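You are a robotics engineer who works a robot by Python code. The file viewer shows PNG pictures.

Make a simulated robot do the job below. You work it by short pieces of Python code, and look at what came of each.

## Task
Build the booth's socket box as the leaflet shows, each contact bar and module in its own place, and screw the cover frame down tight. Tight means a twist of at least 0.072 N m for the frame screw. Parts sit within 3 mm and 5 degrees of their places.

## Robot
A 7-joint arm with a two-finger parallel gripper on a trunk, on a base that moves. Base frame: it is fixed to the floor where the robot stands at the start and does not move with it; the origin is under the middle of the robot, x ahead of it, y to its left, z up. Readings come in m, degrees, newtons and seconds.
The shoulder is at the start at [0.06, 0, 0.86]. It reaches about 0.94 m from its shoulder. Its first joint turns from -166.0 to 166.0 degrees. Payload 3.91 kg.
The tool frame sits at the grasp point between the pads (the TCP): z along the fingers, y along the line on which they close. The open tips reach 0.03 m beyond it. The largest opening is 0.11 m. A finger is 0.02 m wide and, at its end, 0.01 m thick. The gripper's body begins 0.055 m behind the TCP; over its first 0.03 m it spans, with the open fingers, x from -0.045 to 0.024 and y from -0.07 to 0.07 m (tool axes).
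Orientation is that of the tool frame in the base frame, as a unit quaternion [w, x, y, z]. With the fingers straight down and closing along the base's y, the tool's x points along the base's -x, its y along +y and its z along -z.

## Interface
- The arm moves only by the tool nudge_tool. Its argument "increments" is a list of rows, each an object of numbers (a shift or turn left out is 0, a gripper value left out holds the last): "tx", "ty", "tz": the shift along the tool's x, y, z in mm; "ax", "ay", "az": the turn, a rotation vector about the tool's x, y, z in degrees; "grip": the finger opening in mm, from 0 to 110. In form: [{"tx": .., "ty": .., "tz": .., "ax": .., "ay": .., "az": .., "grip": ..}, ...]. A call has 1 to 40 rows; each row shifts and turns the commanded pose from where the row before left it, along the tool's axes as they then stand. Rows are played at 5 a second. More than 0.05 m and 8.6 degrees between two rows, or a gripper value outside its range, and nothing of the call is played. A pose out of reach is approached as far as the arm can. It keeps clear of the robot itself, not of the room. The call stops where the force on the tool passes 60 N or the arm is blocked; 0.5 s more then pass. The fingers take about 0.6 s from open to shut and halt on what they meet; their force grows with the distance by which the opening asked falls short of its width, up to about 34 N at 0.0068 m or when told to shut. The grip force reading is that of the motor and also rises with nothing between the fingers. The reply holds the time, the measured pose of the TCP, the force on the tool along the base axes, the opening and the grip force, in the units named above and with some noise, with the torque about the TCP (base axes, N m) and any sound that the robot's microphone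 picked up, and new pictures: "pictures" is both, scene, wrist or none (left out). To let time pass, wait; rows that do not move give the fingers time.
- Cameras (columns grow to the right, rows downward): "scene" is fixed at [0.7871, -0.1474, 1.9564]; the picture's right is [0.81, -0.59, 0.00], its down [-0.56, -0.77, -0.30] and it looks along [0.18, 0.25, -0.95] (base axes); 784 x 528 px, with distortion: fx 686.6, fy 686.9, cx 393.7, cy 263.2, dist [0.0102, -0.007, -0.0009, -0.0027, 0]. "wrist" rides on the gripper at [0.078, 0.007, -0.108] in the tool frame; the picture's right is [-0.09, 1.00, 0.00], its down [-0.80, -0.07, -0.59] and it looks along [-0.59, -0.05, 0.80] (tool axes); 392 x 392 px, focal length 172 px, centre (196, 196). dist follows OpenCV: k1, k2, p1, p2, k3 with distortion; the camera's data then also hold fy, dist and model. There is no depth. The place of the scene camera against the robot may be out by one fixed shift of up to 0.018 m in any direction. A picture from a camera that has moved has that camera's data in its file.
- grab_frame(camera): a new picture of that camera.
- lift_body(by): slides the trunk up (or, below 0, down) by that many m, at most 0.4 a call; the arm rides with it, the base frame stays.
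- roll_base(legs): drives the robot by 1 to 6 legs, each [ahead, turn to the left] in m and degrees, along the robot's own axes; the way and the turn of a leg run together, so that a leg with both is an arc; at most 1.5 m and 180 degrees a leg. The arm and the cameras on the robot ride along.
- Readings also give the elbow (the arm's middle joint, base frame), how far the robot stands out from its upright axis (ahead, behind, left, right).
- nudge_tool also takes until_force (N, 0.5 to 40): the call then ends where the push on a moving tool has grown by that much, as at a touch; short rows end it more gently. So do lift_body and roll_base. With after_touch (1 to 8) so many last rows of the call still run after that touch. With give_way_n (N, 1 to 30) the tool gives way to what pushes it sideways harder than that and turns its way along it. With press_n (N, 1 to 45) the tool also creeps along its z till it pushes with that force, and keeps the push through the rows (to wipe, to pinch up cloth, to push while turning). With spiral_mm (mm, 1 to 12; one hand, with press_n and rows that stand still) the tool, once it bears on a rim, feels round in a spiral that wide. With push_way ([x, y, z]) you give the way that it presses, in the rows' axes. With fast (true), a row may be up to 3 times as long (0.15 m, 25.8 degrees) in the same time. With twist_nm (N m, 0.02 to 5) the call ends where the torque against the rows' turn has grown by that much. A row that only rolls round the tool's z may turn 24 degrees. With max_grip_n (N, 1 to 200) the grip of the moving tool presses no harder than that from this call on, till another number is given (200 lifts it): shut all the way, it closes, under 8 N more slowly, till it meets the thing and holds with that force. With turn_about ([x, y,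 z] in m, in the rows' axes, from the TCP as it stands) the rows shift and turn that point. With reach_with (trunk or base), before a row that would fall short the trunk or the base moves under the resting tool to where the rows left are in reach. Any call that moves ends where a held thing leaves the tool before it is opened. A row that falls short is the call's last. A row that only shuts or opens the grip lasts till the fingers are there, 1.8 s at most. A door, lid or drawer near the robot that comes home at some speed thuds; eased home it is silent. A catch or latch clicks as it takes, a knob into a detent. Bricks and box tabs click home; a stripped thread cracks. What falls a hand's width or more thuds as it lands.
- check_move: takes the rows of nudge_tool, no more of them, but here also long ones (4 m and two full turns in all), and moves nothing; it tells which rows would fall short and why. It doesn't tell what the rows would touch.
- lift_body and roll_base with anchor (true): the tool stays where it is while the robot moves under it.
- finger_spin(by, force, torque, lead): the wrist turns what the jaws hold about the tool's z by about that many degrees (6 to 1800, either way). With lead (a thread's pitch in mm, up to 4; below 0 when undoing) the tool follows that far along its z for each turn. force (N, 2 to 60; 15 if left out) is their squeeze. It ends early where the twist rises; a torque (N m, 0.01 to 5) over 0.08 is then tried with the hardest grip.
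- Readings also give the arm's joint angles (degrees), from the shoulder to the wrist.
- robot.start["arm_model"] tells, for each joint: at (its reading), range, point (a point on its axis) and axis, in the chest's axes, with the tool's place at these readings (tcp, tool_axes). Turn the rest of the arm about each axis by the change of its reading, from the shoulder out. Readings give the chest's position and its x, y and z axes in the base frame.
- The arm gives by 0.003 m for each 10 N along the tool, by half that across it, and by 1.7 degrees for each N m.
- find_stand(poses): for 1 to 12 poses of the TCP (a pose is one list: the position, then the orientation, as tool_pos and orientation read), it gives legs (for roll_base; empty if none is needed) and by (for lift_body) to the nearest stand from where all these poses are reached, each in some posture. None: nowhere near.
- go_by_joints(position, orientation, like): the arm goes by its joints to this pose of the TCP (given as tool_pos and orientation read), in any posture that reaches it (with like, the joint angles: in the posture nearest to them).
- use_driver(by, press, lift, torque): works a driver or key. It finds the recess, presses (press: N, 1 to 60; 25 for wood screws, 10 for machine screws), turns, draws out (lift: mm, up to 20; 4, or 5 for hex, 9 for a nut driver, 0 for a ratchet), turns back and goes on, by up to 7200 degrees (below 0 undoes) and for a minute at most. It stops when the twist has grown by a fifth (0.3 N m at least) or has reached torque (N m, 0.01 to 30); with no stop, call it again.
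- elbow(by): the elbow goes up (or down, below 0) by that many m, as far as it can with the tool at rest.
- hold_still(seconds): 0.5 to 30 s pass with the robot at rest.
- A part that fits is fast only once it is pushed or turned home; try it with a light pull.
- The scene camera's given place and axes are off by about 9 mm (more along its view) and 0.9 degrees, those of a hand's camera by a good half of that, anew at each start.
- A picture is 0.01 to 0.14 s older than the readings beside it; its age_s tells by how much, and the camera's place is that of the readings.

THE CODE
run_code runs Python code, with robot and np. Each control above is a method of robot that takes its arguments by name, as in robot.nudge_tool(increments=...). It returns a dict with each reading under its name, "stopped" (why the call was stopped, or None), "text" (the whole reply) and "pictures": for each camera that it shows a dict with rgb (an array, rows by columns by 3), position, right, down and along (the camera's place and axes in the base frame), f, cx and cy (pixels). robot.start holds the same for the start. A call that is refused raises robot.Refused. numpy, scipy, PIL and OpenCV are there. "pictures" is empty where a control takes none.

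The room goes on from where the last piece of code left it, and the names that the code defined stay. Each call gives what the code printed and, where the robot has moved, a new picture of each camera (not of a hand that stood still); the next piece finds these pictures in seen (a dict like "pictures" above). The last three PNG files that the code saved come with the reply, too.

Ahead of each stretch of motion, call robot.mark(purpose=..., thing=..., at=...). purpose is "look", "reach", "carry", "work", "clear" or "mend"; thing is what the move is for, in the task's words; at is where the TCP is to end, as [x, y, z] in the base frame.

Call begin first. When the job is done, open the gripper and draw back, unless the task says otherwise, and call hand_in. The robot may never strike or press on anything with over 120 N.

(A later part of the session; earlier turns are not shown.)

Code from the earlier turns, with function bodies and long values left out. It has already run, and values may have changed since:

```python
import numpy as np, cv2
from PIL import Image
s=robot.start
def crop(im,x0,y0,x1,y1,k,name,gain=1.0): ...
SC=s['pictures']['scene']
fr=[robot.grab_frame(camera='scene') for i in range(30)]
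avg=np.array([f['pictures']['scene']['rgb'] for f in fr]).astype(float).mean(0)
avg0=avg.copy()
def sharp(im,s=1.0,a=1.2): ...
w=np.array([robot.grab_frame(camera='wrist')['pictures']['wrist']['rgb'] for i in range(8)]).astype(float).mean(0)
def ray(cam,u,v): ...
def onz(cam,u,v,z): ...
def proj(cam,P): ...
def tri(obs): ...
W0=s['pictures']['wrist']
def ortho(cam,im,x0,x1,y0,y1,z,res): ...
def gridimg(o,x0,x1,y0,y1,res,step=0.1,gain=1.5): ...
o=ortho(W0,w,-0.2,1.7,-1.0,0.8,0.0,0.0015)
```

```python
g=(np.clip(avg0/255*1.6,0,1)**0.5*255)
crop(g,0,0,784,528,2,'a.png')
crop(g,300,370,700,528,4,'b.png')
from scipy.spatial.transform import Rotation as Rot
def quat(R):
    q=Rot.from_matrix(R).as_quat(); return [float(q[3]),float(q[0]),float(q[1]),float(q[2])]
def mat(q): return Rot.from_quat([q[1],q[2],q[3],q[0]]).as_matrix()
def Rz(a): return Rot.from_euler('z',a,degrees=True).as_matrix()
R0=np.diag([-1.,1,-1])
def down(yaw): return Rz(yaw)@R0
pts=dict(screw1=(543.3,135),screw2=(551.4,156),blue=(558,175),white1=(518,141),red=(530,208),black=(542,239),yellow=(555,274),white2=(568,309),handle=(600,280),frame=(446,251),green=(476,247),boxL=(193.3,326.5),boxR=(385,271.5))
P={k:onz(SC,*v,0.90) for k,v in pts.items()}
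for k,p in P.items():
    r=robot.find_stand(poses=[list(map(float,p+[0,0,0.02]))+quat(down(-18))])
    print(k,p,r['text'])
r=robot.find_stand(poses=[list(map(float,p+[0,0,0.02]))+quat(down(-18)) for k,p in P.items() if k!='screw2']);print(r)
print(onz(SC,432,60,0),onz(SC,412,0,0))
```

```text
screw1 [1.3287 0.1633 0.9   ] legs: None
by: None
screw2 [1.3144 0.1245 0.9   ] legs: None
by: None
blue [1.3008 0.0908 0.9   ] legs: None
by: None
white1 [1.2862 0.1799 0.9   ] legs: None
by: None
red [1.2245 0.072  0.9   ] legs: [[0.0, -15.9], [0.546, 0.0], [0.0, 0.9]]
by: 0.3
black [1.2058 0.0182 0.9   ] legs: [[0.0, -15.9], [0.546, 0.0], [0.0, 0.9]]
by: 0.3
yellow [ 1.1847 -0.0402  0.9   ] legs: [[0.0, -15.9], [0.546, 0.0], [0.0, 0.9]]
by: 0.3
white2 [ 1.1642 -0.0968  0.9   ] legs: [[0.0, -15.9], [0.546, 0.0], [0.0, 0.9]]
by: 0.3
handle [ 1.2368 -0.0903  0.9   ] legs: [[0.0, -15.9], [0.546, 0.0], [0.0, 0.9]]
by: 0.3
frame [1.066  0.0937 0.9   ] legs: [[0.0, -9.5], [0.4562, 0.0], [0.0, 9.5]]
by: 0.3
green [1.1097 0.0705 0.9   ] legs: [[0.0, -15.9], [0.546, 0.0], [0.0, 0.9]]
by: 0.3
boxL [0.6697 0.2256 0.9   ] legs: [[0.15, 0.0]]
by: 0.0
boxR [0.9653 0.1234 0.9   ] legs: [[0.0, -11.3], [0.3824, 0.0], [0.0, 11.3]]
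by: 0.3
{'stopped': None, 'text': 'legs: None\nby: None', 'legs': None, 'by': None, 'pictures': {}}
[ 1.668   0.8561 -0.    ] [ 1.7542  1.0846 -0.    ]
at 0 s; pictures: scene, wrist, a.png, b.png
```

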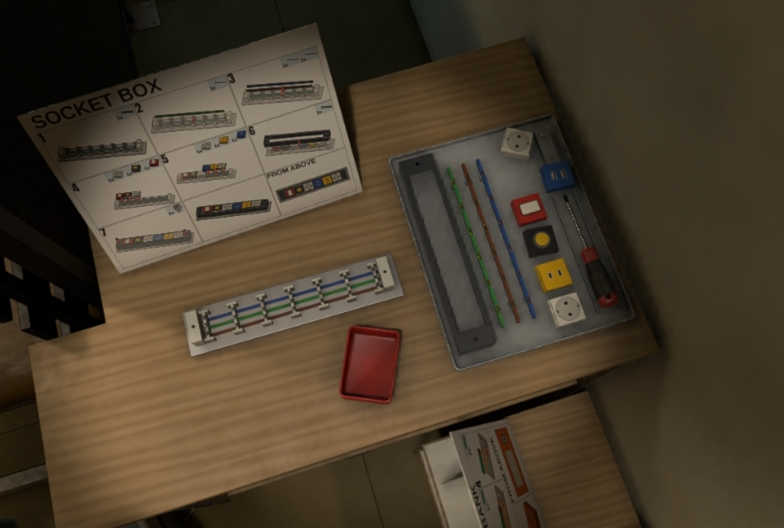

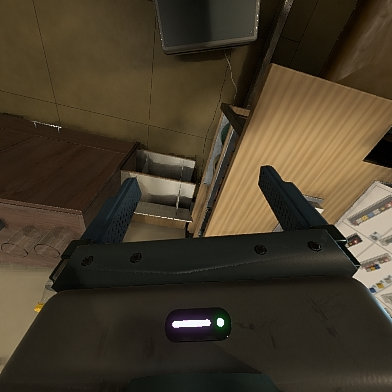

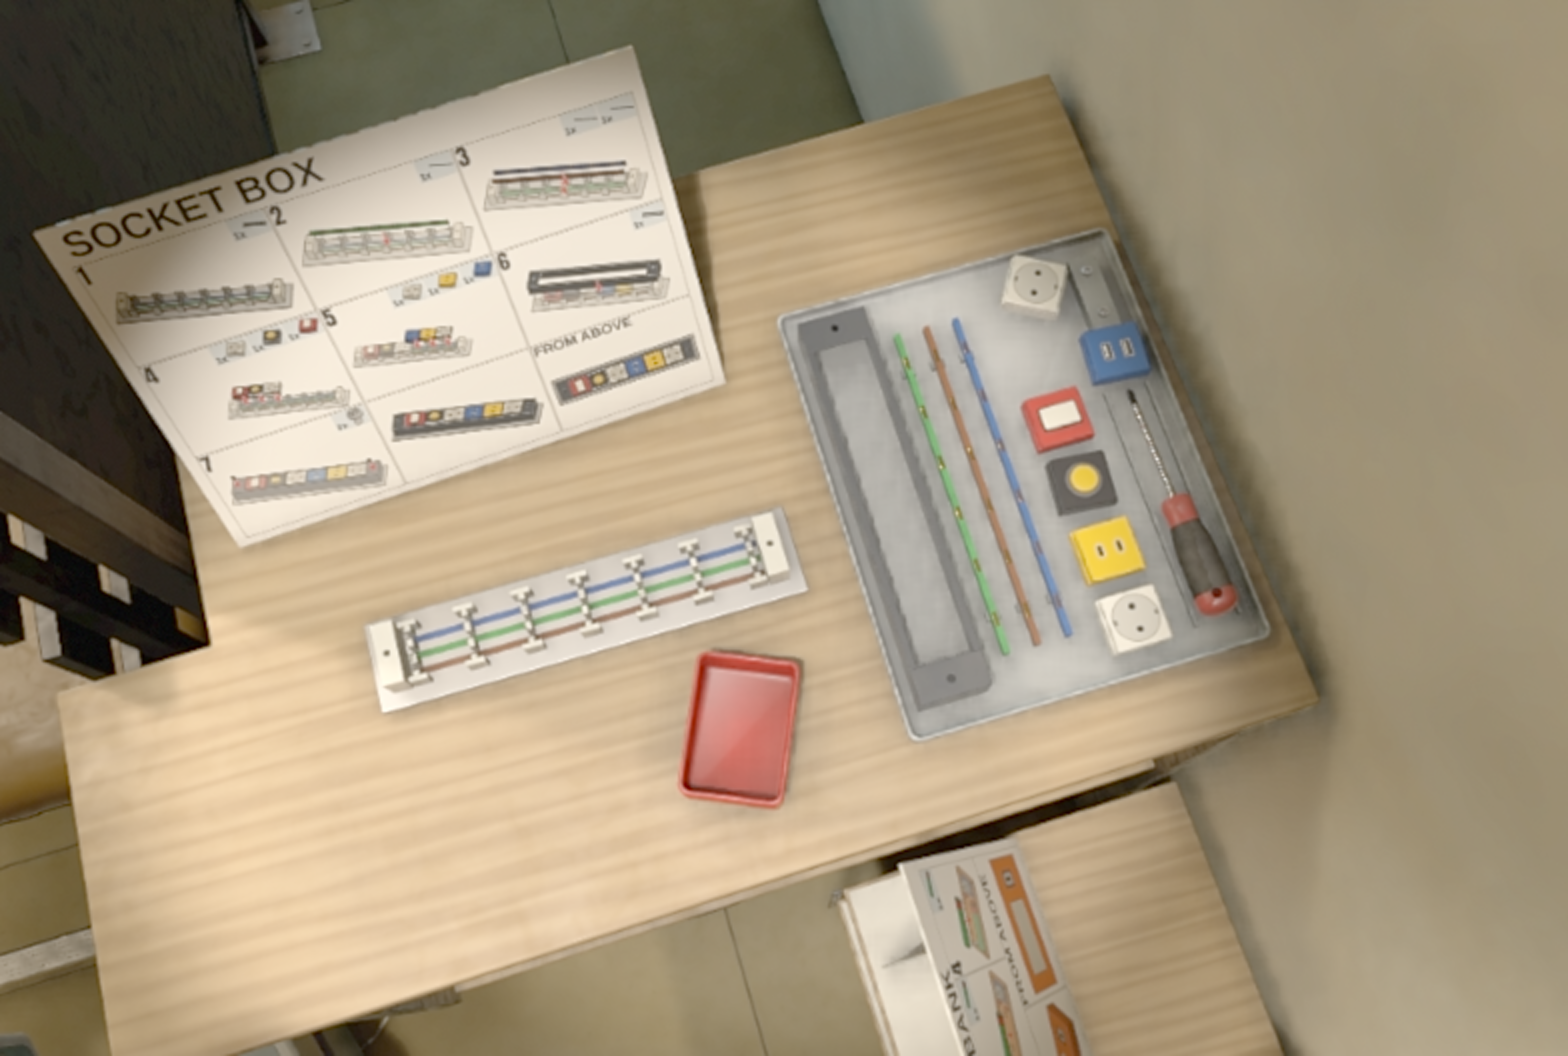

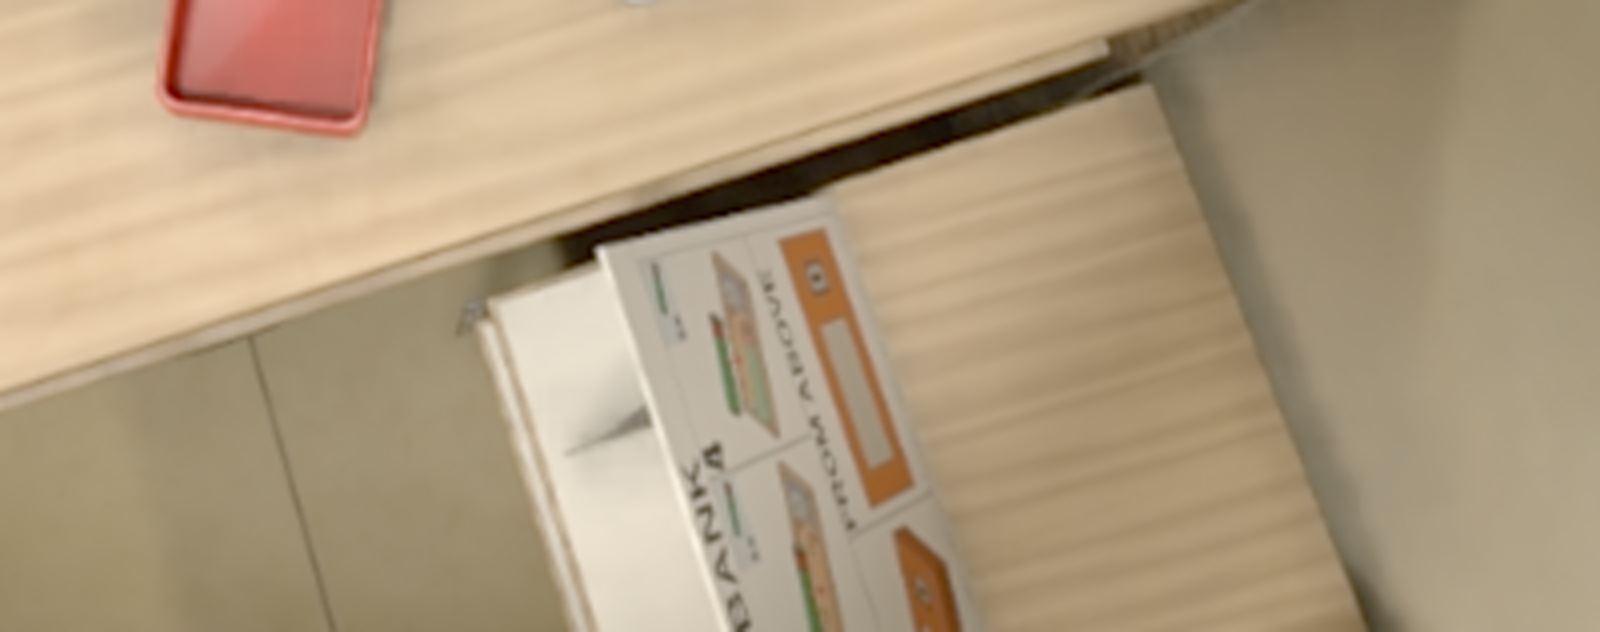

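```python
gw=(np.clip(w/255*1.2,0,1)**0.6*255)
crop(gw,110,0,310,240,6,'a.png')
crop(g,130,420,480,528,4,'b.png')
# table edge direction
e1=onz(SC,100,527.5,0.87);e2=onz(SC,658,351,0.87)
e3=onz(W0,818/3,190/3,0.87)
print(e1,e2,e3,np.degrees(np.arctan2(*(e2-e3)[1::-1])))
print(tri([(SC,422.5,444.5),(W0,586/3,553/3)]))
print(tri([(SC,419,450),(W0,586/3,483/3)]))
print(tri([(SC,449,431),(W0,578/3,665/3)]))
```

```text
[0.4009 0.0554 0.87  ] [ 1.2469 -0.2325  0.87  ] [0.3308 0.0711 0.87  ] -18.333356322724743
(array([ 0.8854, -0.122 ,  0.3971]), [0.0024, 0.0024])
(array([ 0.8906, -0.1226,  0.0597]), [0.0031, 0.0031])
(array([ 0.9208, -0.1368,  0.6758]), [0.0032, 0.0032])
at 0 s; pictures: a.png, b.png
```

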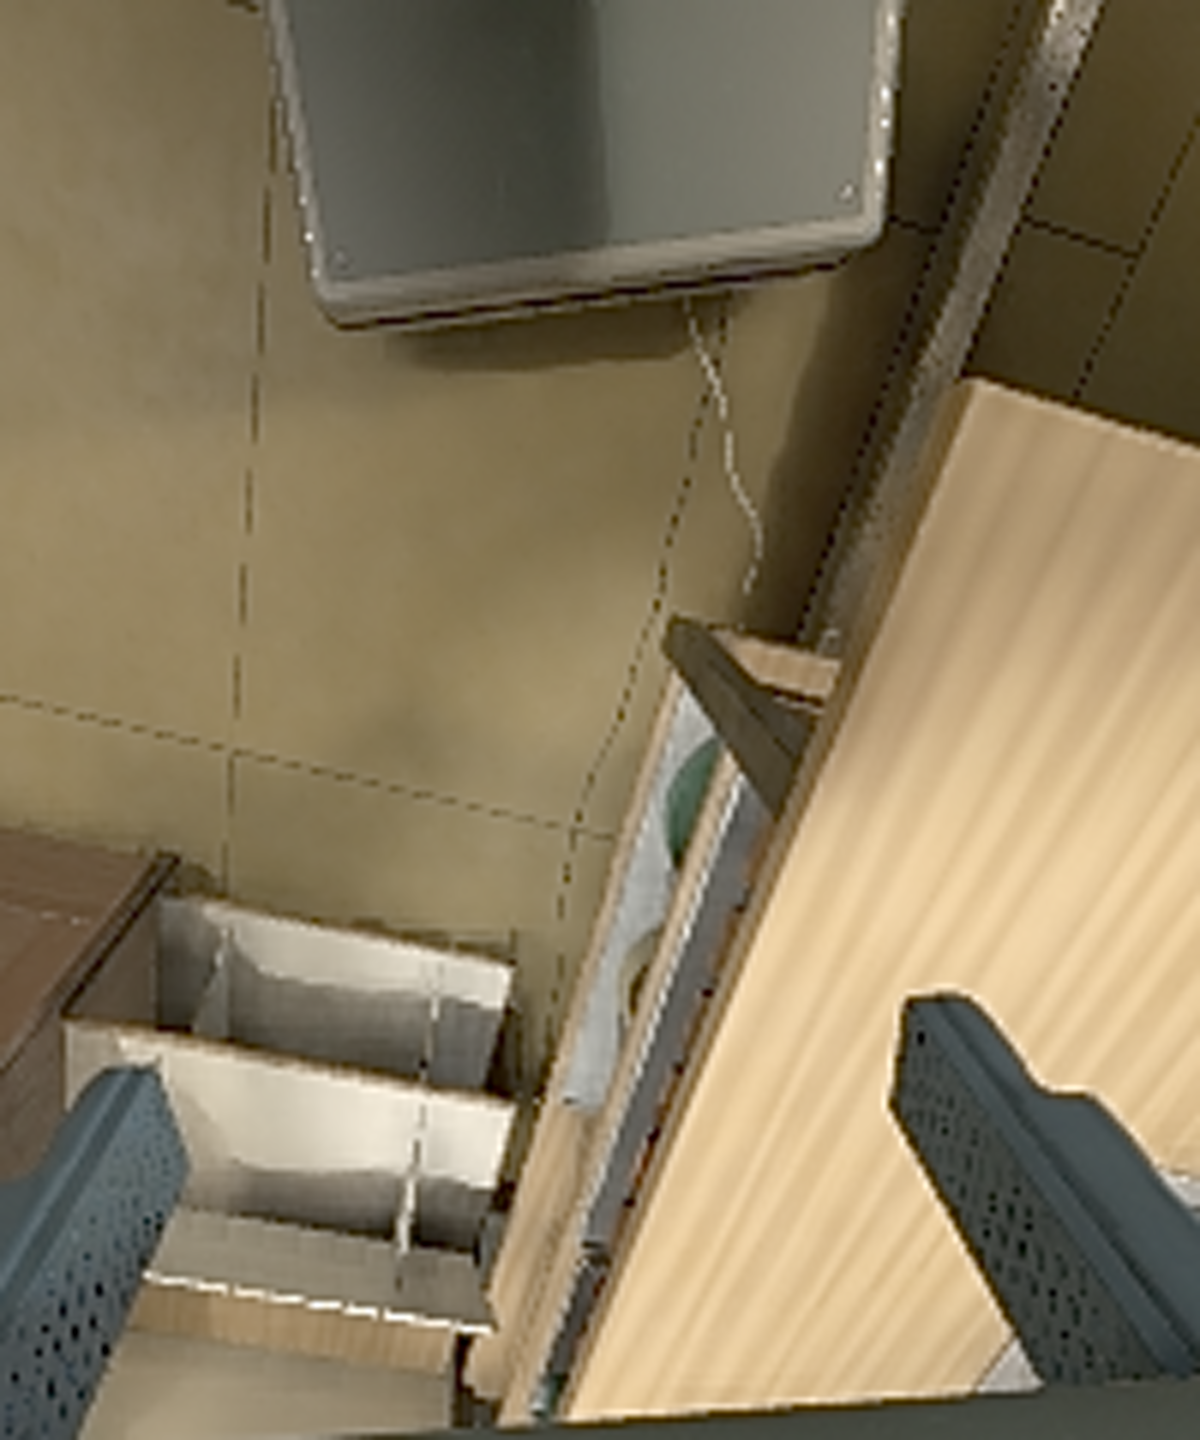

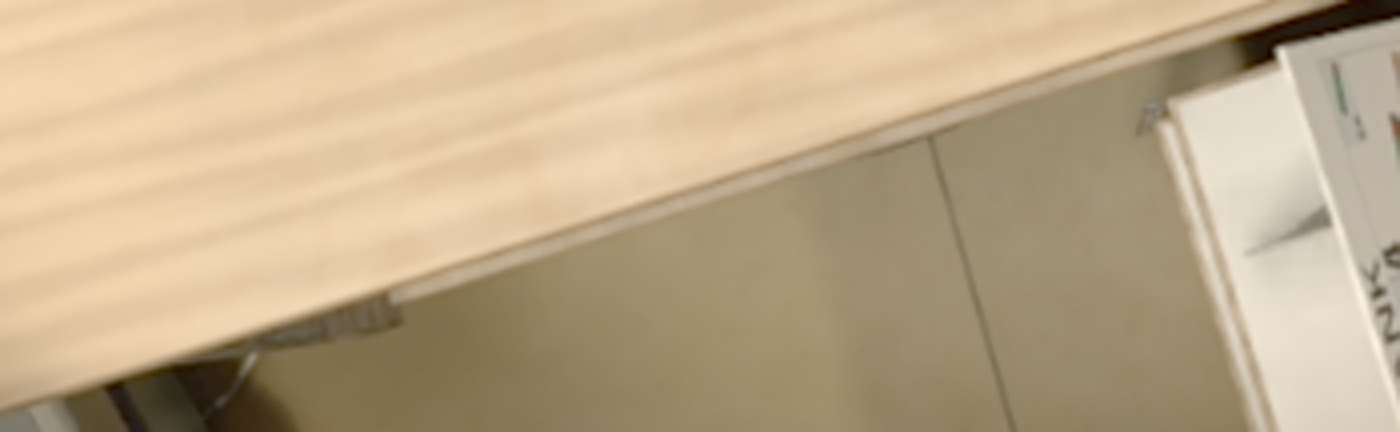

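```python
TH=-18.0
RM=Rz(TH)   # room->base
def toR(p): return np.asarray(p,float)@RM
def toB(p): return np.asarray(p,float)@RM.T
for nm,o in dict(basecorner=[(SC,141,521),(W0,255.3,36.7)],leg=[(SC,229.5,501),(W0,110+665/6,650/6)],shelfend=[(SC,300+1110/4,370+60/4),(W0,110+468/6,1355/6)]).items():
    p,e=tri(o);print(nm,p,toR(p),e)
print('leg z0',toR(onz(SC,229.5,501,0)),toR(onz(W0,110+665/6,650/6,0)),toR(onz(W0,110+672/6,618/6,0)))
print('bar',toR(onz(W0,110+800/6,638/6,0)),toR(onz(W0,110+1020/6,5/6,0)))
print('cab',toR(onz(W0,110+175/6,855/6,0)),toR(onz(W0,0,340/3,0)))
for k,p in P.items(): print(k,toR(p))
AM=s['arm_model']
q0=np.array(AM['at']);AP=np.array(AM['point']);AA=np.array(AM['axis']);AA/=np.linalg.norm(AA,axis=1)[:,None];QR=np.array(AM['range'])
def fk(q):
    R=np.eye(3);t=np.zeros(3);pts=[]
    for i in range(7):
        pts.append(R@AP[i]+t)
        Ri=Rot.from_rotvec(AA[i]*np.radians(q[i]-q0[i])).as_matrix()
        t=t+R@(AP[i]-Ri@AP[i]);R=R@Ri
    return R@np.array(AM['tcp'])+t,R@np.array(AM['tool_axes']).T,np.array(pts)
for q4 in (2,5,10,15,20,30,40):
    p,R,pp=fk([0,0,0,q4,0,0,0]);print(q4,np.linalg.norm(pp[5]-pp[1]),p)
print(fk([0,0,0,0,0,0,0]))
```

```text
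basecorner [0.2552 0.1564 0.2802] [0.1944 0.2276 0.2802] [0.0363, 0.0363]
leg [0.4819 0.029  0.4   ] [0.4493 0.1765 0.4   ] [0.0007, 0.0007]
shelfend [ 1.2518 -0.2167  0.3825] [1.2575 0.1807 0.3825] [0.0043, 0.0043]
leg z0 [0.361  0.1946 0.    ] [0.5027 0.2434 0.    ] [0.4707 0.2411 0.    ]
bar [0.4577 0.3855 0.    ] [-0.0279  0.3824  0.    ]
cab [ 0.8606 -0.282   0.    ] [ 0.8679 -1.2099  0.    ]
screw1 [1.2132 0.5659 0.9   ]
screw2 [1.2116 0.5246 0.9   ]
blue [1.209  0.4883 0.9   ]
white1 [1.1676 0.5685 0.9   ]
red [1.1423 0.4469 0.9   ]
black [1.1412 0.3899 0.9   ]
yellow [1.1391 0.3278 0.9   ]
white2 [1.1371 0.2677 0.9   ]
handle [1.2042 0.2963 0.9   ]
frame [0.9848 0.4185 0.9   ]
green [1.0336 0.41   0.9   ]
boxL [0.5673 0.4215 0.9   ]
boxR [0.8799 0.4156 0.9   ]
2 0.7311344049704853 [ 0.0792 -0.0001  0.936 ]
5 0.7325315043157541 [ 0.1083 -0.0001  0.9362]
10 0.7337458853940985 [ 0.1567 -0.0001  0.9332]
15 0.7335658368237153 [ 0.2047 -0.0001  0.9259]
20 0.7319917030314569 [ 0.2519 -0.0001  0.9145]
30 0.7246758866172424 [ 0.3424 -0.0001  0.8797]
40 0.7118543988536147 [ 0.4254 -0.0001  0.8296]
(array([ 0.0598, -0.0001,  0.935 ]), array([[ 1.    , -0.0001, -0.0003],
       [ 0.0001,  1.    ,  0.    ],
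       [ 0.0003, -0.    ,  1.    ]]), array([[ 0.06  ,  0.    , -0.1599],
       [ 0.06  , -0.    ,  0.0001],
       [ 0.06  , -0.0001,  0.1141],
       [ 0.0977, -0.0001,  0.38  ],
       [ 0.0598, -0.0001,  0.492 ],
       [ 0.0598, -0.0001,  0.73  ],
       [ 0.0598, -0.0001,  0.8   ]]))
at 0 s; pictures: none, as the robot has not moved
```

```python
robot.mark(purpose='reach',thing='green contact bar',at=[0.4034,-0.0779,1.4634])
r=robot.lift_body(by=0.3);print(r['text'])
def grab(cam,n=6):
    fs=[robot.grab_frame(camera=cam)['pictures'][cam] for i in range(n)]
    c=dict(fs[-1]);c['rgb']=np.array([f['rgb'] for f in fs]).astype(float).mean(0)
    for k in('position','right','down','along'): c[k]=np.mean([f[k] for f in fs],0)
    return c
W1=grab('wrist');print({k:v for k,v in W1.items() if k!='rgb'})
def gam(im,g=1.2,p=0.6): return np.clip(im/255*g,0,1)**p*255
crop(gam(W1['rgb']),110,0,310,240,6,'a.png')
```

```text
t: 4.2
tool_pos: [0.4046, -0.0781, 1.4623]
orientation: [0.0, 0.0, 1.0, 0.0]
ft_force: [-0.9, -0.8, 0.3]
wrist_torque: [0.01, -0.04, 0.0]
gripper_width: 0.1101
grip_force: 0.0
joint angles: [9.5, -2.0, -3.1, 77.0, -0.1, 105.0, -12.7]
elbow: [0.0831, -0.0064, 1.5391]
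trunk travel left (down, up): [-0.605, 0.005]
robot x, y, heading: [-0.0031, -0.001, -0.2]
stands out: [0.451, 0.257, 0.258, 0.258]
chest position: [0.0002, -0.0008, 1.1597]
chest axes: [[1.0, 0.0, 0.0], [0.0, 1.0, -0.0001], [0.0, 0.0001, 1.0]]
{'position': array([ 0.3268, -0.0712,  1.5705]), 'right': array([ 0.0877,  0.9962, -0.0008]), 'down': array([ 0.8016, -0.0701,  0.5938]), 'along': array([ 0.5914, -0.0527, -0.8046]), 'f': 171.6, 'cx': 196.0, 'cy': 196.0, 'age_s': 0.039}
at 4 s; pictures: scene, wrist, a.png
```

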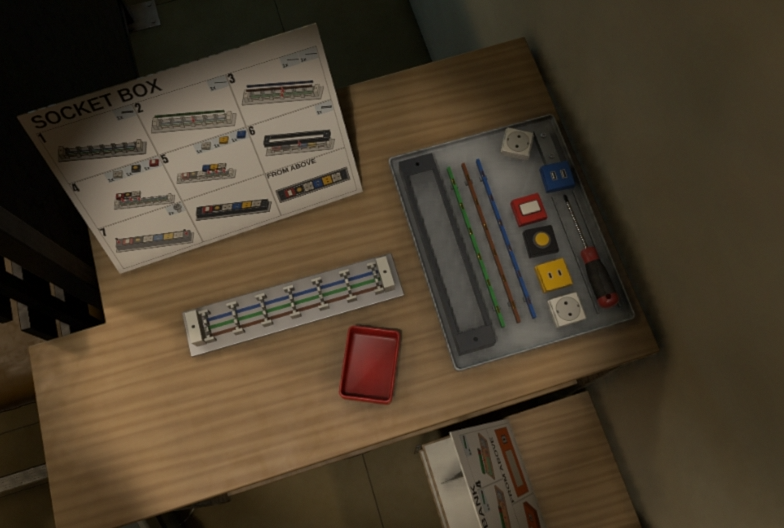

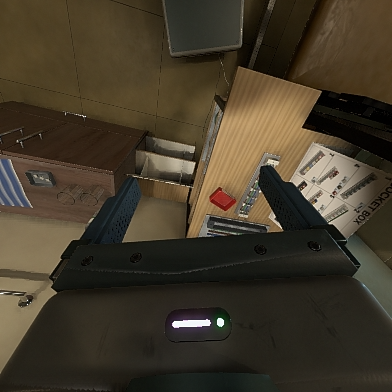

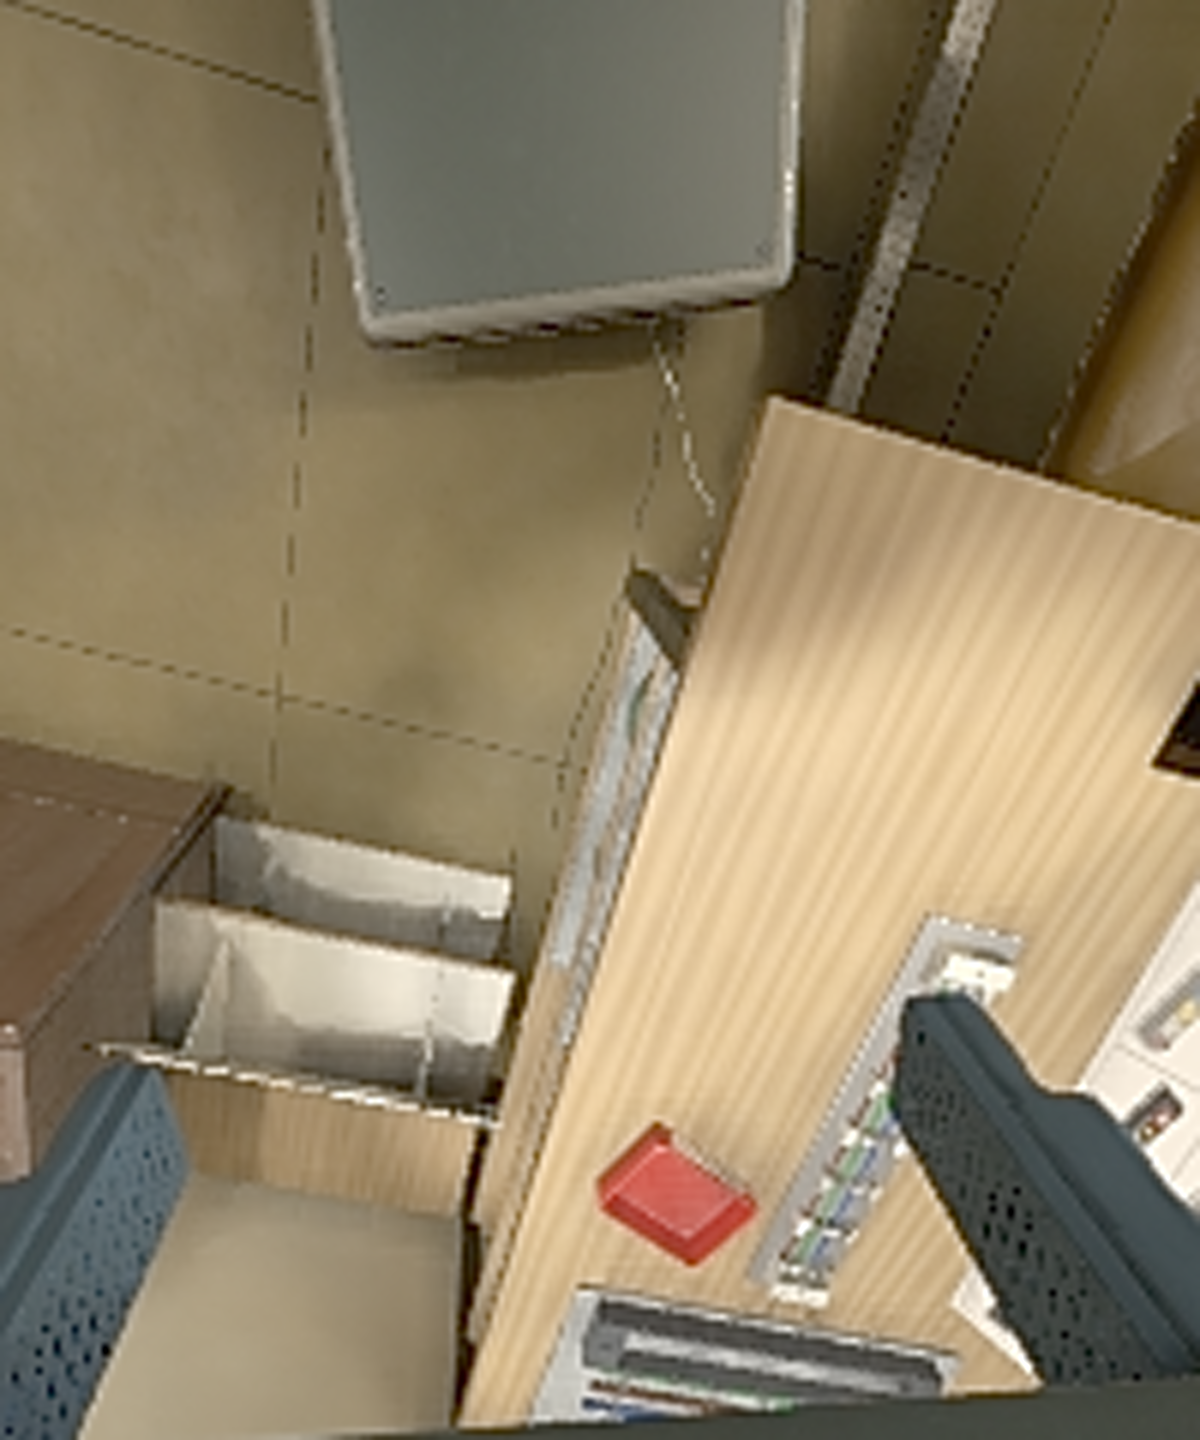

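```python
f6=lambda x,y:(110+(x+.5)/6-.5,(y+.5)/6-.5)
for nm,o in dict(bscrewL=[(W0,*f6(849,192)),(W1,*f6(764,251))],bscrewR=[(W0,*f6(340,258)),(W1,*f6(380,295))],
  bcL=[(W0,*f6(887,235)),(W1,*f6(793,280))],bcR=[(W0,*f6(322,312)),(W1,*f6(363,335))],
  post=[(W0,*f6(665,650)),(W1,*f6(626,592)),(SC,229.5,501)],post2=[(W0,*f6(665,650)),(W1,*f6(626,592))],
  tcorner=[(W0,*f6(972,378)),(W1,*f6(772,396))],
  tile=[(W0,*f6(233,751)),(W1,*f6(279,697))],tile2=[(W0,*f6(1138,255)),(W1,*f6(1003,291))],
  rack=[(W0,*f6(516,1105)),(W1,*f6(514,974))],rack0=[(W0,*f6(516,966)),(W1,*f6(511,877))],
  ).items():
    p,e=tri(o);print(nm,p,toR(p),e)
for z in (0,0.03,0.1,0.2):
    print(z,toR(onz(W0,*f6(950,270),z)),toR(onz(W1,*f6(870,260),z)),toR(onz(W0,*f6(938,230),z)),toR(onz(W1,*f6(850,265),z)))
o=ortho(W1,gam(W1['rgb']),-0.2,1.7,-1.0,0.8,0.0,0.0015)
Image.fromarray(gridimg(o,-0.2,1.7,-1.0,0.8,0.0015,gain=1)).save('c.png')
crop(gam(W1['rgb']),0,0,392,392,3,'a.png')
```

```text
bscrewL [0.2257 0.1597 0.3253] [0.1653 0.2216 0.3253] [0.001, 0.001]
bscrewR [ 0.2048 -0.2141  0.0883] [ 0.261  -0.1403  0.0883] [0.0002, 0.0002]
bcL [0.2492 0.1859 0.3316] [0.1796 0.2538 0.3316] [0.0018, 0.0018]
bcR [ 0.232  -0.2482  0.0049] [ 0.2974 -0.1643  0.0049] [0.0006, 0.0006]
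post [0.479  0.0272 0.3897] [0.4472 0.1739 0.3897] [0.0032, 0.0054, 0.0025]
post2 [0.4575 0.0125 0.5298] [0.4312 0.1532 0.5298] [0.0007, 0.0007]
tcorner [0.3291 0.0621 0.8897] [0.2938 0.1607 0.8897] [0.0003, 0.0003]
tile [ 0.6166 -0.4402 -0.021 ] [ 0.7224 -0.2281 -0.021 ] [0.0017, 0.0017]
tile2 [0.2645 0.4496 0.1316] [0.1126 0.5093 0.1316] [0.0014, 0.0014]
rack [ 0.8629 -0.1228  0.4255] [0.8586 0.1498 0.4255] [0.0019, 0.0019]
rack0 [ 0.839  -0.1235  0.1629] [0.8361 0.1418 0.1629] [0.0044, 0.0044]
0 [0.1371 0.4005 0.    ] [0.1006 0.3908 0.    ] [0.1143 0.3769 0.    ] [0.1097 0.3703 0.    ]
0.03 [0.1417 0.3918 0.03  ] [0.1051 0.384  0.03  ] [0.1194 0.3688 0.03  ] [0.114  0.3639 0.03  ]
0.1 [0.1525 0.3716 0.1   ] [0.1154 0.368  0.1   ] [0.1314 0.3499 0.1   ] [0.124  0.3488 0.1   ]
0.2 [0.1678 0.3427 0.2   ] [0.1302 0.3453 0.2   ] [0.1486 0.3228 0.2   ] [0.1382 0.3274 0.2   ]
at 4 s; pictures: c.png, a.png
```

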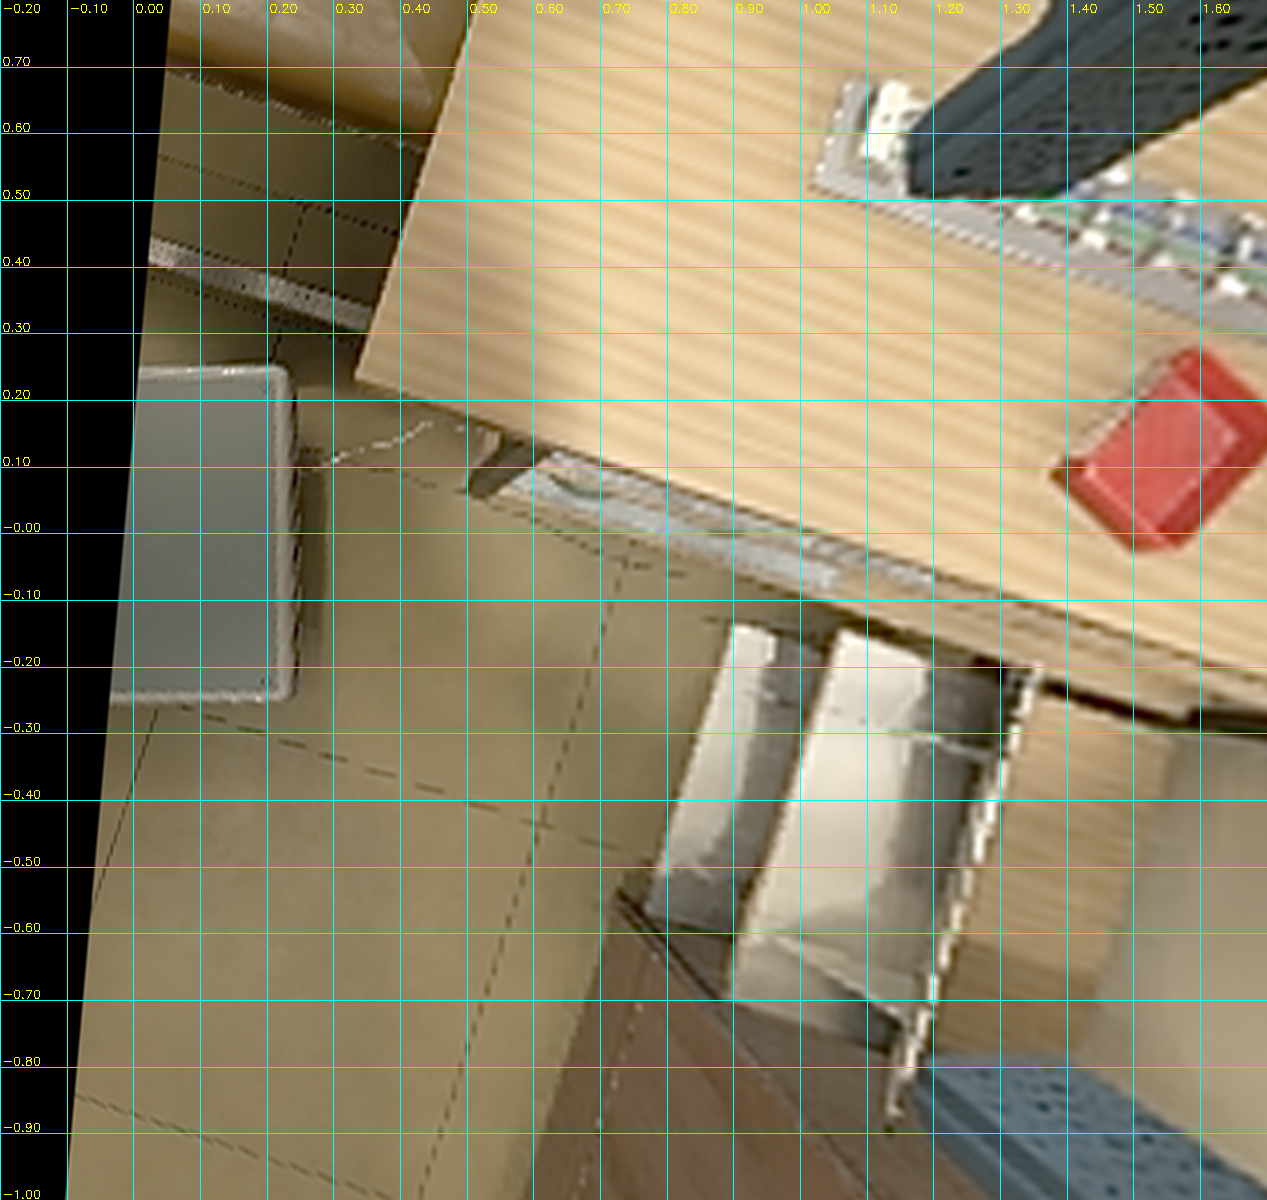

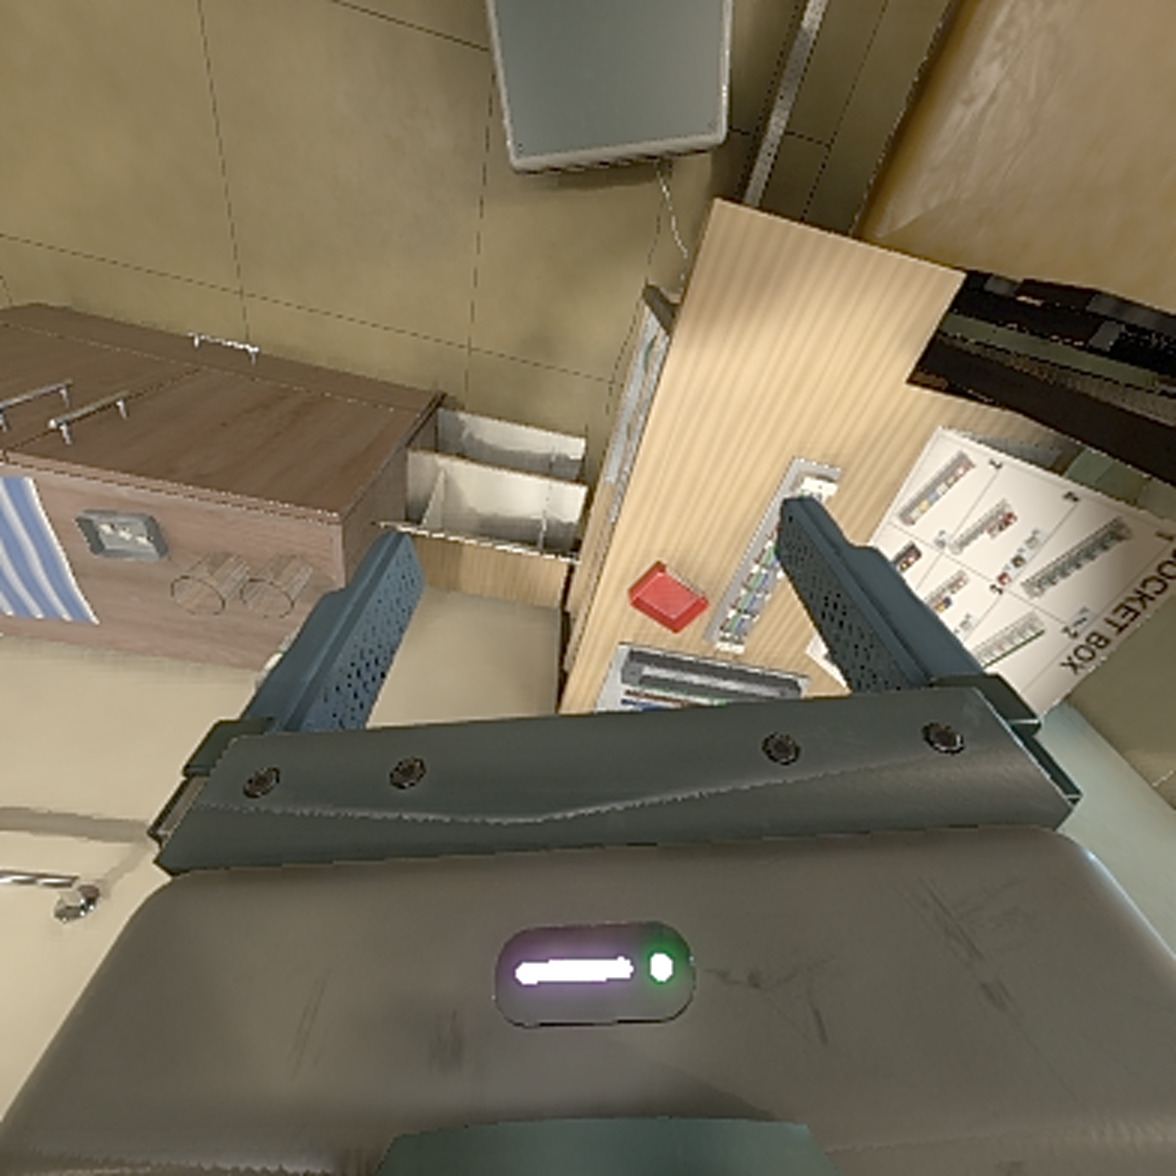

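```python
fs=[robot.grab_frame(camera='wrist')['pictures']['wrist'] for i in range(5)]
print([f['position'] for f in fs],[f['along'] for f in fs])
from scipy.spatial.transform import Slerp
last=r
def pose(): return np.array(last['tool_pos']),mat(last['orientation'])
def rows_from(p0,R0_,poses,grips=None):
    rows=[];p,R=p0,R0_
    for i,(pn,Rn) in enumerate(poses):
        d=R.T@(pn-p)*1000;a=np.degrees(Rot.from_matrix(R.T@Rn).as_rotvec())
        row=dict(tx=float(d[0]),ty=float(d[1]),tz=float(d[2]),ax=float(a[0]),ay=float(a[1]),az=float(a[2]))
        if grips is not None and grips[i] is not None: row['grip']=float(grips[i])
        rows.append(row);p,R=pn,Rn
    return rows
def plan(wps,v=0.2,wv=38,blend=0.03,start=None,acc=0.5):
    """wps: list of (p,R) in base frame; smooth path, returns poses per row"""
    p0,Ra=start if start is not None else pose()
    ps=[p0]+[np.array(a[0],float) for a in wps];Rs=[Ra]+[a[1] for a in wps]
    L=[0]
    for i in range(1,len(ps)):
        ang=np.degrees(Rot.from_matrix(Rs[i-1].T@Rs[i]).magnitude())
        L.append(L[-1]+max(np.linalg.norm(ps[i]-ps[i-1]),ang/wv*v,1e-6))
    L=np.array(L);sl=Slerp(L,Rot.from_matrix(np.array(Rs)));ps=np.array(ps)
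    lin=lambda x:np.array([np.interp(x,L,ps[:,k]) for k in range(3)])
    def at(x):
        for i in range(1,len(L)-1):
            b=min(blend,(L[i]-L[i-1])/2,(L[i+1]-L[i])/2)
            if abs(x-L[i])<b:
                t=(x-L[i]+b)/(2*b)
                return (1-t)**2*lin(L[i]-b)+2*t*(1-t)*ps[i]+t*t*lin(L[i]+b)
        return lin(x)
    S=L[-1];ta=min(v/acc,np.sqrt(S/acc));vm=acc*ta;T=S/vm+ta
    n=max(1,int(np.ceil(T/0.2)));out=[]
    for k in range(1,n+1):
        t=T*k/n
        x=0.5*acc*t*t if t<ta else (S-0.5*acc*(T-t)**2 if t>T-ta else 0.5*acc*ta*ta+vm*(t-ta))
        x=min(max(x,0),S);out.append((at(x),sl(x).as_matrix()))
    return (p0,Ra),out
def brief(r):
    p=np.array(r['tool_pos']);R=mat(r['orientation']);Rr=RM.T@R
    print('t',r['t'],'room',toR(p),'yawR %.2f'%np.degrees(np.arctan2(-Rr[0,1],Rr[1,1])),'z',Rr[:,2],'F',toR(r['ft_force']).round(1),'T',toR(r['wrist_torque']).round(3),'w',r['gripper_width'],'gf',r['grip_force'],'q',r['joint angles'],'STOP' if r['stopped'] else '',r['stopped'] or '')
    known={'stopped','t','tool_pos','orientation','ft_force','wrist_torque','gripper_width','grip_force','joint angles','elbow','trunk travel left (down, up)','robot x, y, heading','stands out','chest position','chest axes','text','pictures'}
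    for k in r:
        if k not in known: print('  >>',k,':',r[k])
    for ln in r['text'].split('\n'):
        if ln.split(':')[0] not in r: print('  ::',ln)
def nudge(rows,quiet=False,**kw):
    global last
    last=robot.nudge_tool(increments=rows,**kw)
    if not quiet: brief(last)
    return last
def go(wps,grip=None,grip_at=0.0,v=0.2,wv=38,blend=0.03,check=True,acc=0.5,**kw):
    (p0,Ra),out=plan(wps,v,wv,blend,acc=acc)
    gs=[None]*len(out)
    if grip is not None: gs[min(len(out)-1,int(grip_at*len(out)))]=grip
    rows=rows_from(p0,Ra,out,gs)
    assert len(rows)<=40,len(rows)
    if check:
        c=robot.check_move(increments=rows)
        if check=='only': return c
        if not ok_check(c): print('CHECK:',c['text']);raise RuntimeError('check failed')
    return nudge(rows,**kw)
c=go([([0.42,0.06,1.30],down(90))],check='only');print(c)
```

```text
[array([ 0.3268, -0.0712,  1.5705]), array([ 0.3268, -0.0712,  1.5705]), array([ 0.3268, -0.0712,  1.5705]), array([ 0.3268, -0.0712,  1.5705]), array([ 0.3268, -0.0712,  1.5705])] [array([ 0.5914, -0.0527, -0.8046]), array([ 0.5914, -0.0527, -0.8046]), array([ 0.5914, -0.0527, -0.8046]), array([ 0.5914, -0.0527, -0.8046]), array([ 0.5914, -0.0527, -0.8046])]
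{'stopped': None, 'text': 'every row is in reach', 'every row is in reach': '', 'pictures': {}}
at 4 s; pictures: scene, wrist
```

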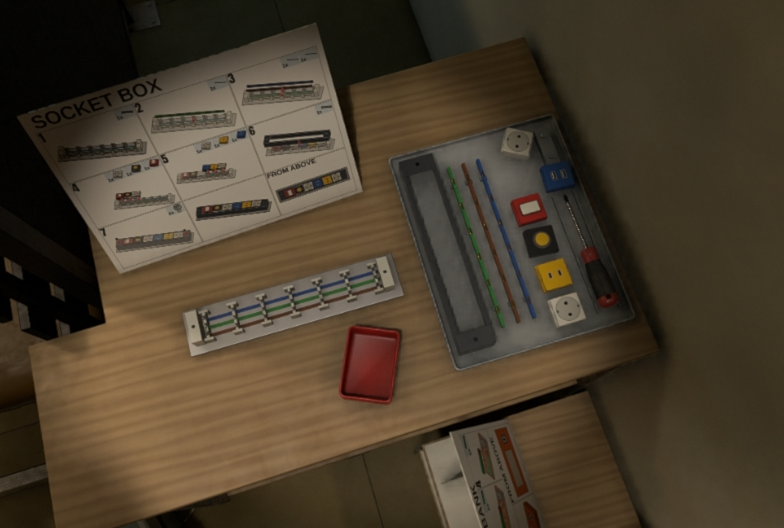

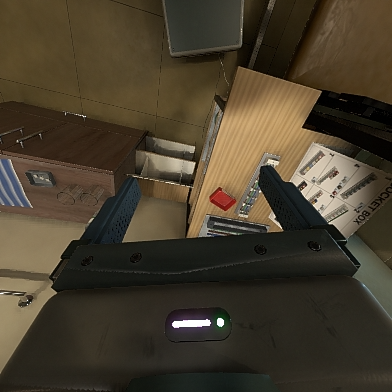

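```python
def ok_check(c): return 'every row is in reach' in c['text']
robot.mark(purpose='reach',thing='green contact bar',at=[0.42,0.04,1.32])
go([([0.42,0.04,1.32],down(90))],grip=60)
print(last['text'])
W2=grab('wrist');crop(gam(W2['rgb']),0,0,392,392,3,'a.png')
```

```text
t 7.4 room [0.3875 0.1668 1.3199] yawR 108.00 z [-0.     -0.0045 -1.    ] F [-0.4  0.2  0.3] T [0.   0.   0.01] w 0.0601 gf 0.1 q [-2.8, -4.1, 3.4, 102.9, 0.0, 81.3, -83.8]  
  >> joints allow a turn about the tool's z of : [250.0, -90.0]
t: 7.4
tool_pos: [0.4201, 0.0389, 1.3199]
orientation: [0.002, 0.707, -0.707, 0.001]
ft_force: [-0.3, 0.3, 0.3]
wrist_torque: [0.0, 0.0, 0.01]
gripper_width: 0.0601
grip_force: 0.1
joint angles: [-2.8, -4.1, 3.4, 102.9, 0.0, 81.3, -83.8]
elbow: [0.0711, 0.0026, 1.5436]
joints allow a turn about the tool's z of: [250.0, -90.0]
trunk travel left (down, up): [-0.605, 0.005]
robot x, y, heading: [-0.0031, -0.001, -0.2]
stands out: [0.476, 0.257, 0.258, 0.258]
chest position: [0.0002, -0.0008, 1.1597]
chest axes: [[1.0, 0.0, 0.0], [0.0, 1.0, -0.0001], [0.0, 0.0001, 1.0]]
at 7 s; pictures: scene, wrist, a.png
```

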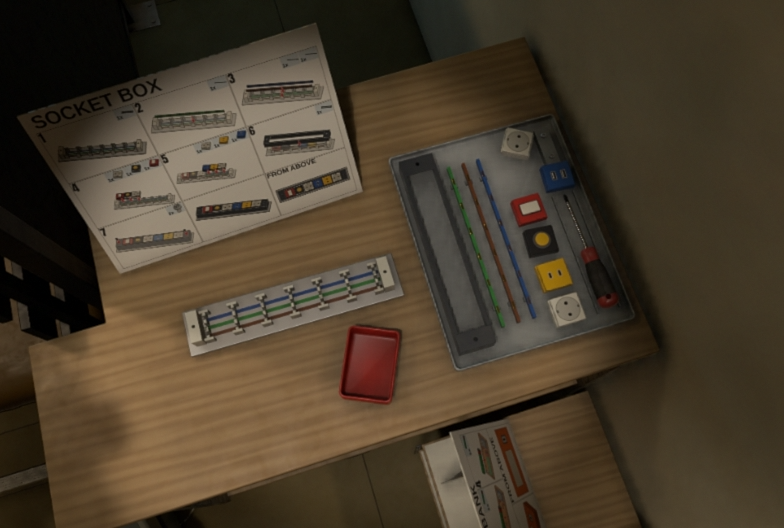

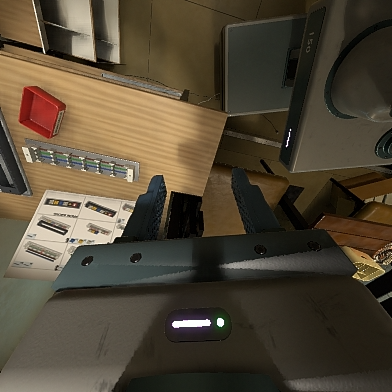

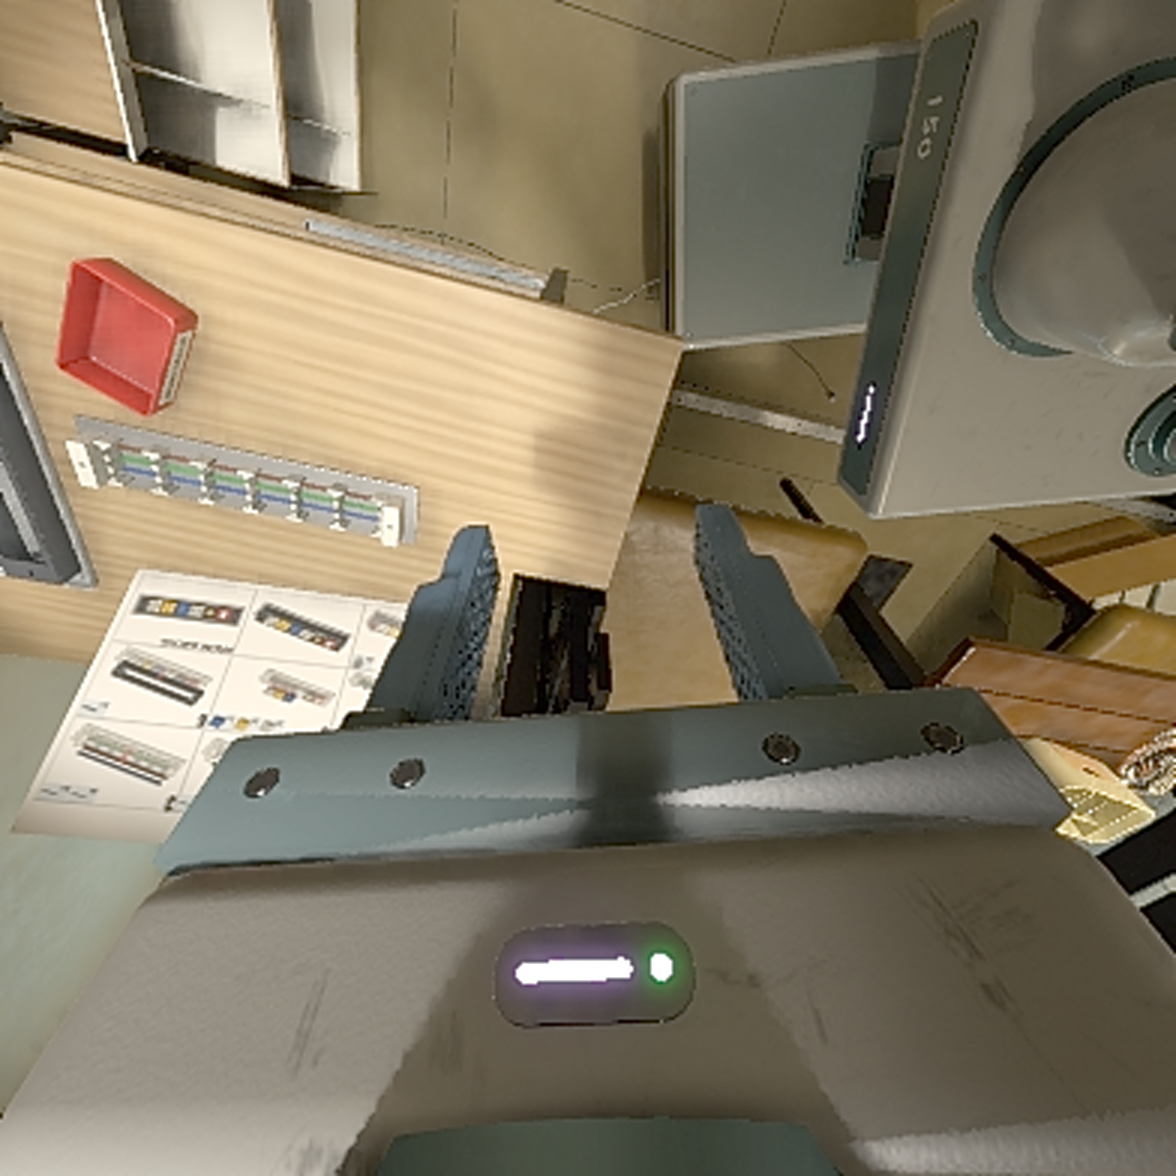

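```python
crop(gam(W2['rgb']),210,0,392,190,7,'a.png')
f3=lambda x,y:((x+.5)/3-.5,(y+.5)/3-.5)
for z in (0.98,1.0,1.02):
    a=onz(W2,*f3(872,517),z);print(z,a,onz(W2,*f3(985,15),z),onz(W2,*f3(973,270),z),onz(W2,*f3(1050,357),z))
    o,d=ray(W2,*f3(840,485));t=((a-o)[:2]@d[:2])/(d[:2]@d[:2]);print('  bottom',o+t*d)
for z in (0.2,0.25,0.3):
    print(z,[onz(W2,*f3(*u),z) for u in [(845,263),(862,145),(675,78),(678,348),(858,237),(868,178)]])
print(tri([(W0,*f6(340,258)),(W1,*f6(380,295)),(W2,*f3(690,90))]))
for nm,o in dict(post=[(W0,*f6(672,618)),(W1,*f6(632,568)),(W2,*f3(569,270))],
  tcorner=[(W0,*f6(972,378)),(W1,*f6(772,396)),(W2,*f3(684,338))],
  rack=[(W0,*f6(516,1105)),(W1,*f6(514,974)),(W2,*f3(290,186))],rack0=[(W0,*f6(516,966)),(W1,*f6(511,877)),(W2,*f3(361,191))],
  rackfoot=[(W0,*f6(516,932)),(W1,*f6(513,850)),(W2,*f3(376,193))],
  ).items():
    p,e=tri(o);print(nm,p,toR(p),e)
```

```text
0.98 [0.1565 0.2274 0.98  ] [ 0.1689 -0.1116  0.98  ] [0.1304 0.022  0.98  ] [0.0465 0.09   0.98  ]
  bottom [0.1577 0.2285 0.9039]
1.0 [0.1679 0.2156 1.    ] [ 0.1798 -0.1083  1.    ] [0.143  0.0193 1.    ] [0.0628 0.0843 1.    ]
  bottom [0.169  0.2166 0.9273]
1.02 [0.1794 0.2038 1.02  ] [ 0.1906 -0.105   1.02  ] [0.1556 0.0166 1.02  ] [0.0792 0.0786 1.02  ]
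  bottom [0.1804 0.2048 0.9507]
0.2 [array([-0.098 ,  0.0906,  0.2   ]), array([-0.0915, -0.0921,  0.2   ]), array([ 0.2477, -0.2094,  0.2   ]), array([0.2365, 0.2205, 0.2   ]), array([-0.1147,  0.0484,  0.2   ]), array([-0.1133, -0.0431,  0.2   ])]
0.25 [array([-0.0772,  0.0854,  0.25  ]), array([-0.071 , -0.0899,  0.25  ]), array([ 0.2545, -0.2025,  0.25  ]), array([0.2437, 0.21  , 0.25  ]), array([-0.0932,  0.0449,  0.25  ]), array([-0.0919, -0.0429,  0.25  ])]
0.3 [array([-0.0564,  0.0801,  0.3   ]), array([-0.0505, -0.0877,  0.3   ]), array([ 0.2612, -0.1955,  0.3   ]), array([0.2509, 0.1995, 0.3   ]), array([-0.0717,  0.0414,  0.3   ]), array([-0.0704, -0.0427,  0.3   ])]
(array([ 0.2026, -0.2135,  0.0701]), [0.0029, 0.0023, 0.0051])
post [0.4513 0.0301 0.4371] [0.4199 0.168  0.4371] [0.0022, 0.0047, 0.0059]
tcorner [0.3289 0.0665 0.8784] [0.2923 0.1649 0.8784] [0.0008, 0.0022, 0.0028]
rack [ 0.8747 -0.1198  0.4043] [0.8689 0.1564 0.4043] [0.0027, 0.0063, 0.0083]
rack0 [ 0.8749 -0.1226  0.0801] [0.87   0.1537 0.0801] [0.0022, 0.0103, 0.0093]
rackfoot [ 0.8778 -0.1219 -0.0332] [ 0.8725  0.1553 -0.0332] [0.003, 0.0119, 0.0106]
at 7 s; pictures: a.png
```

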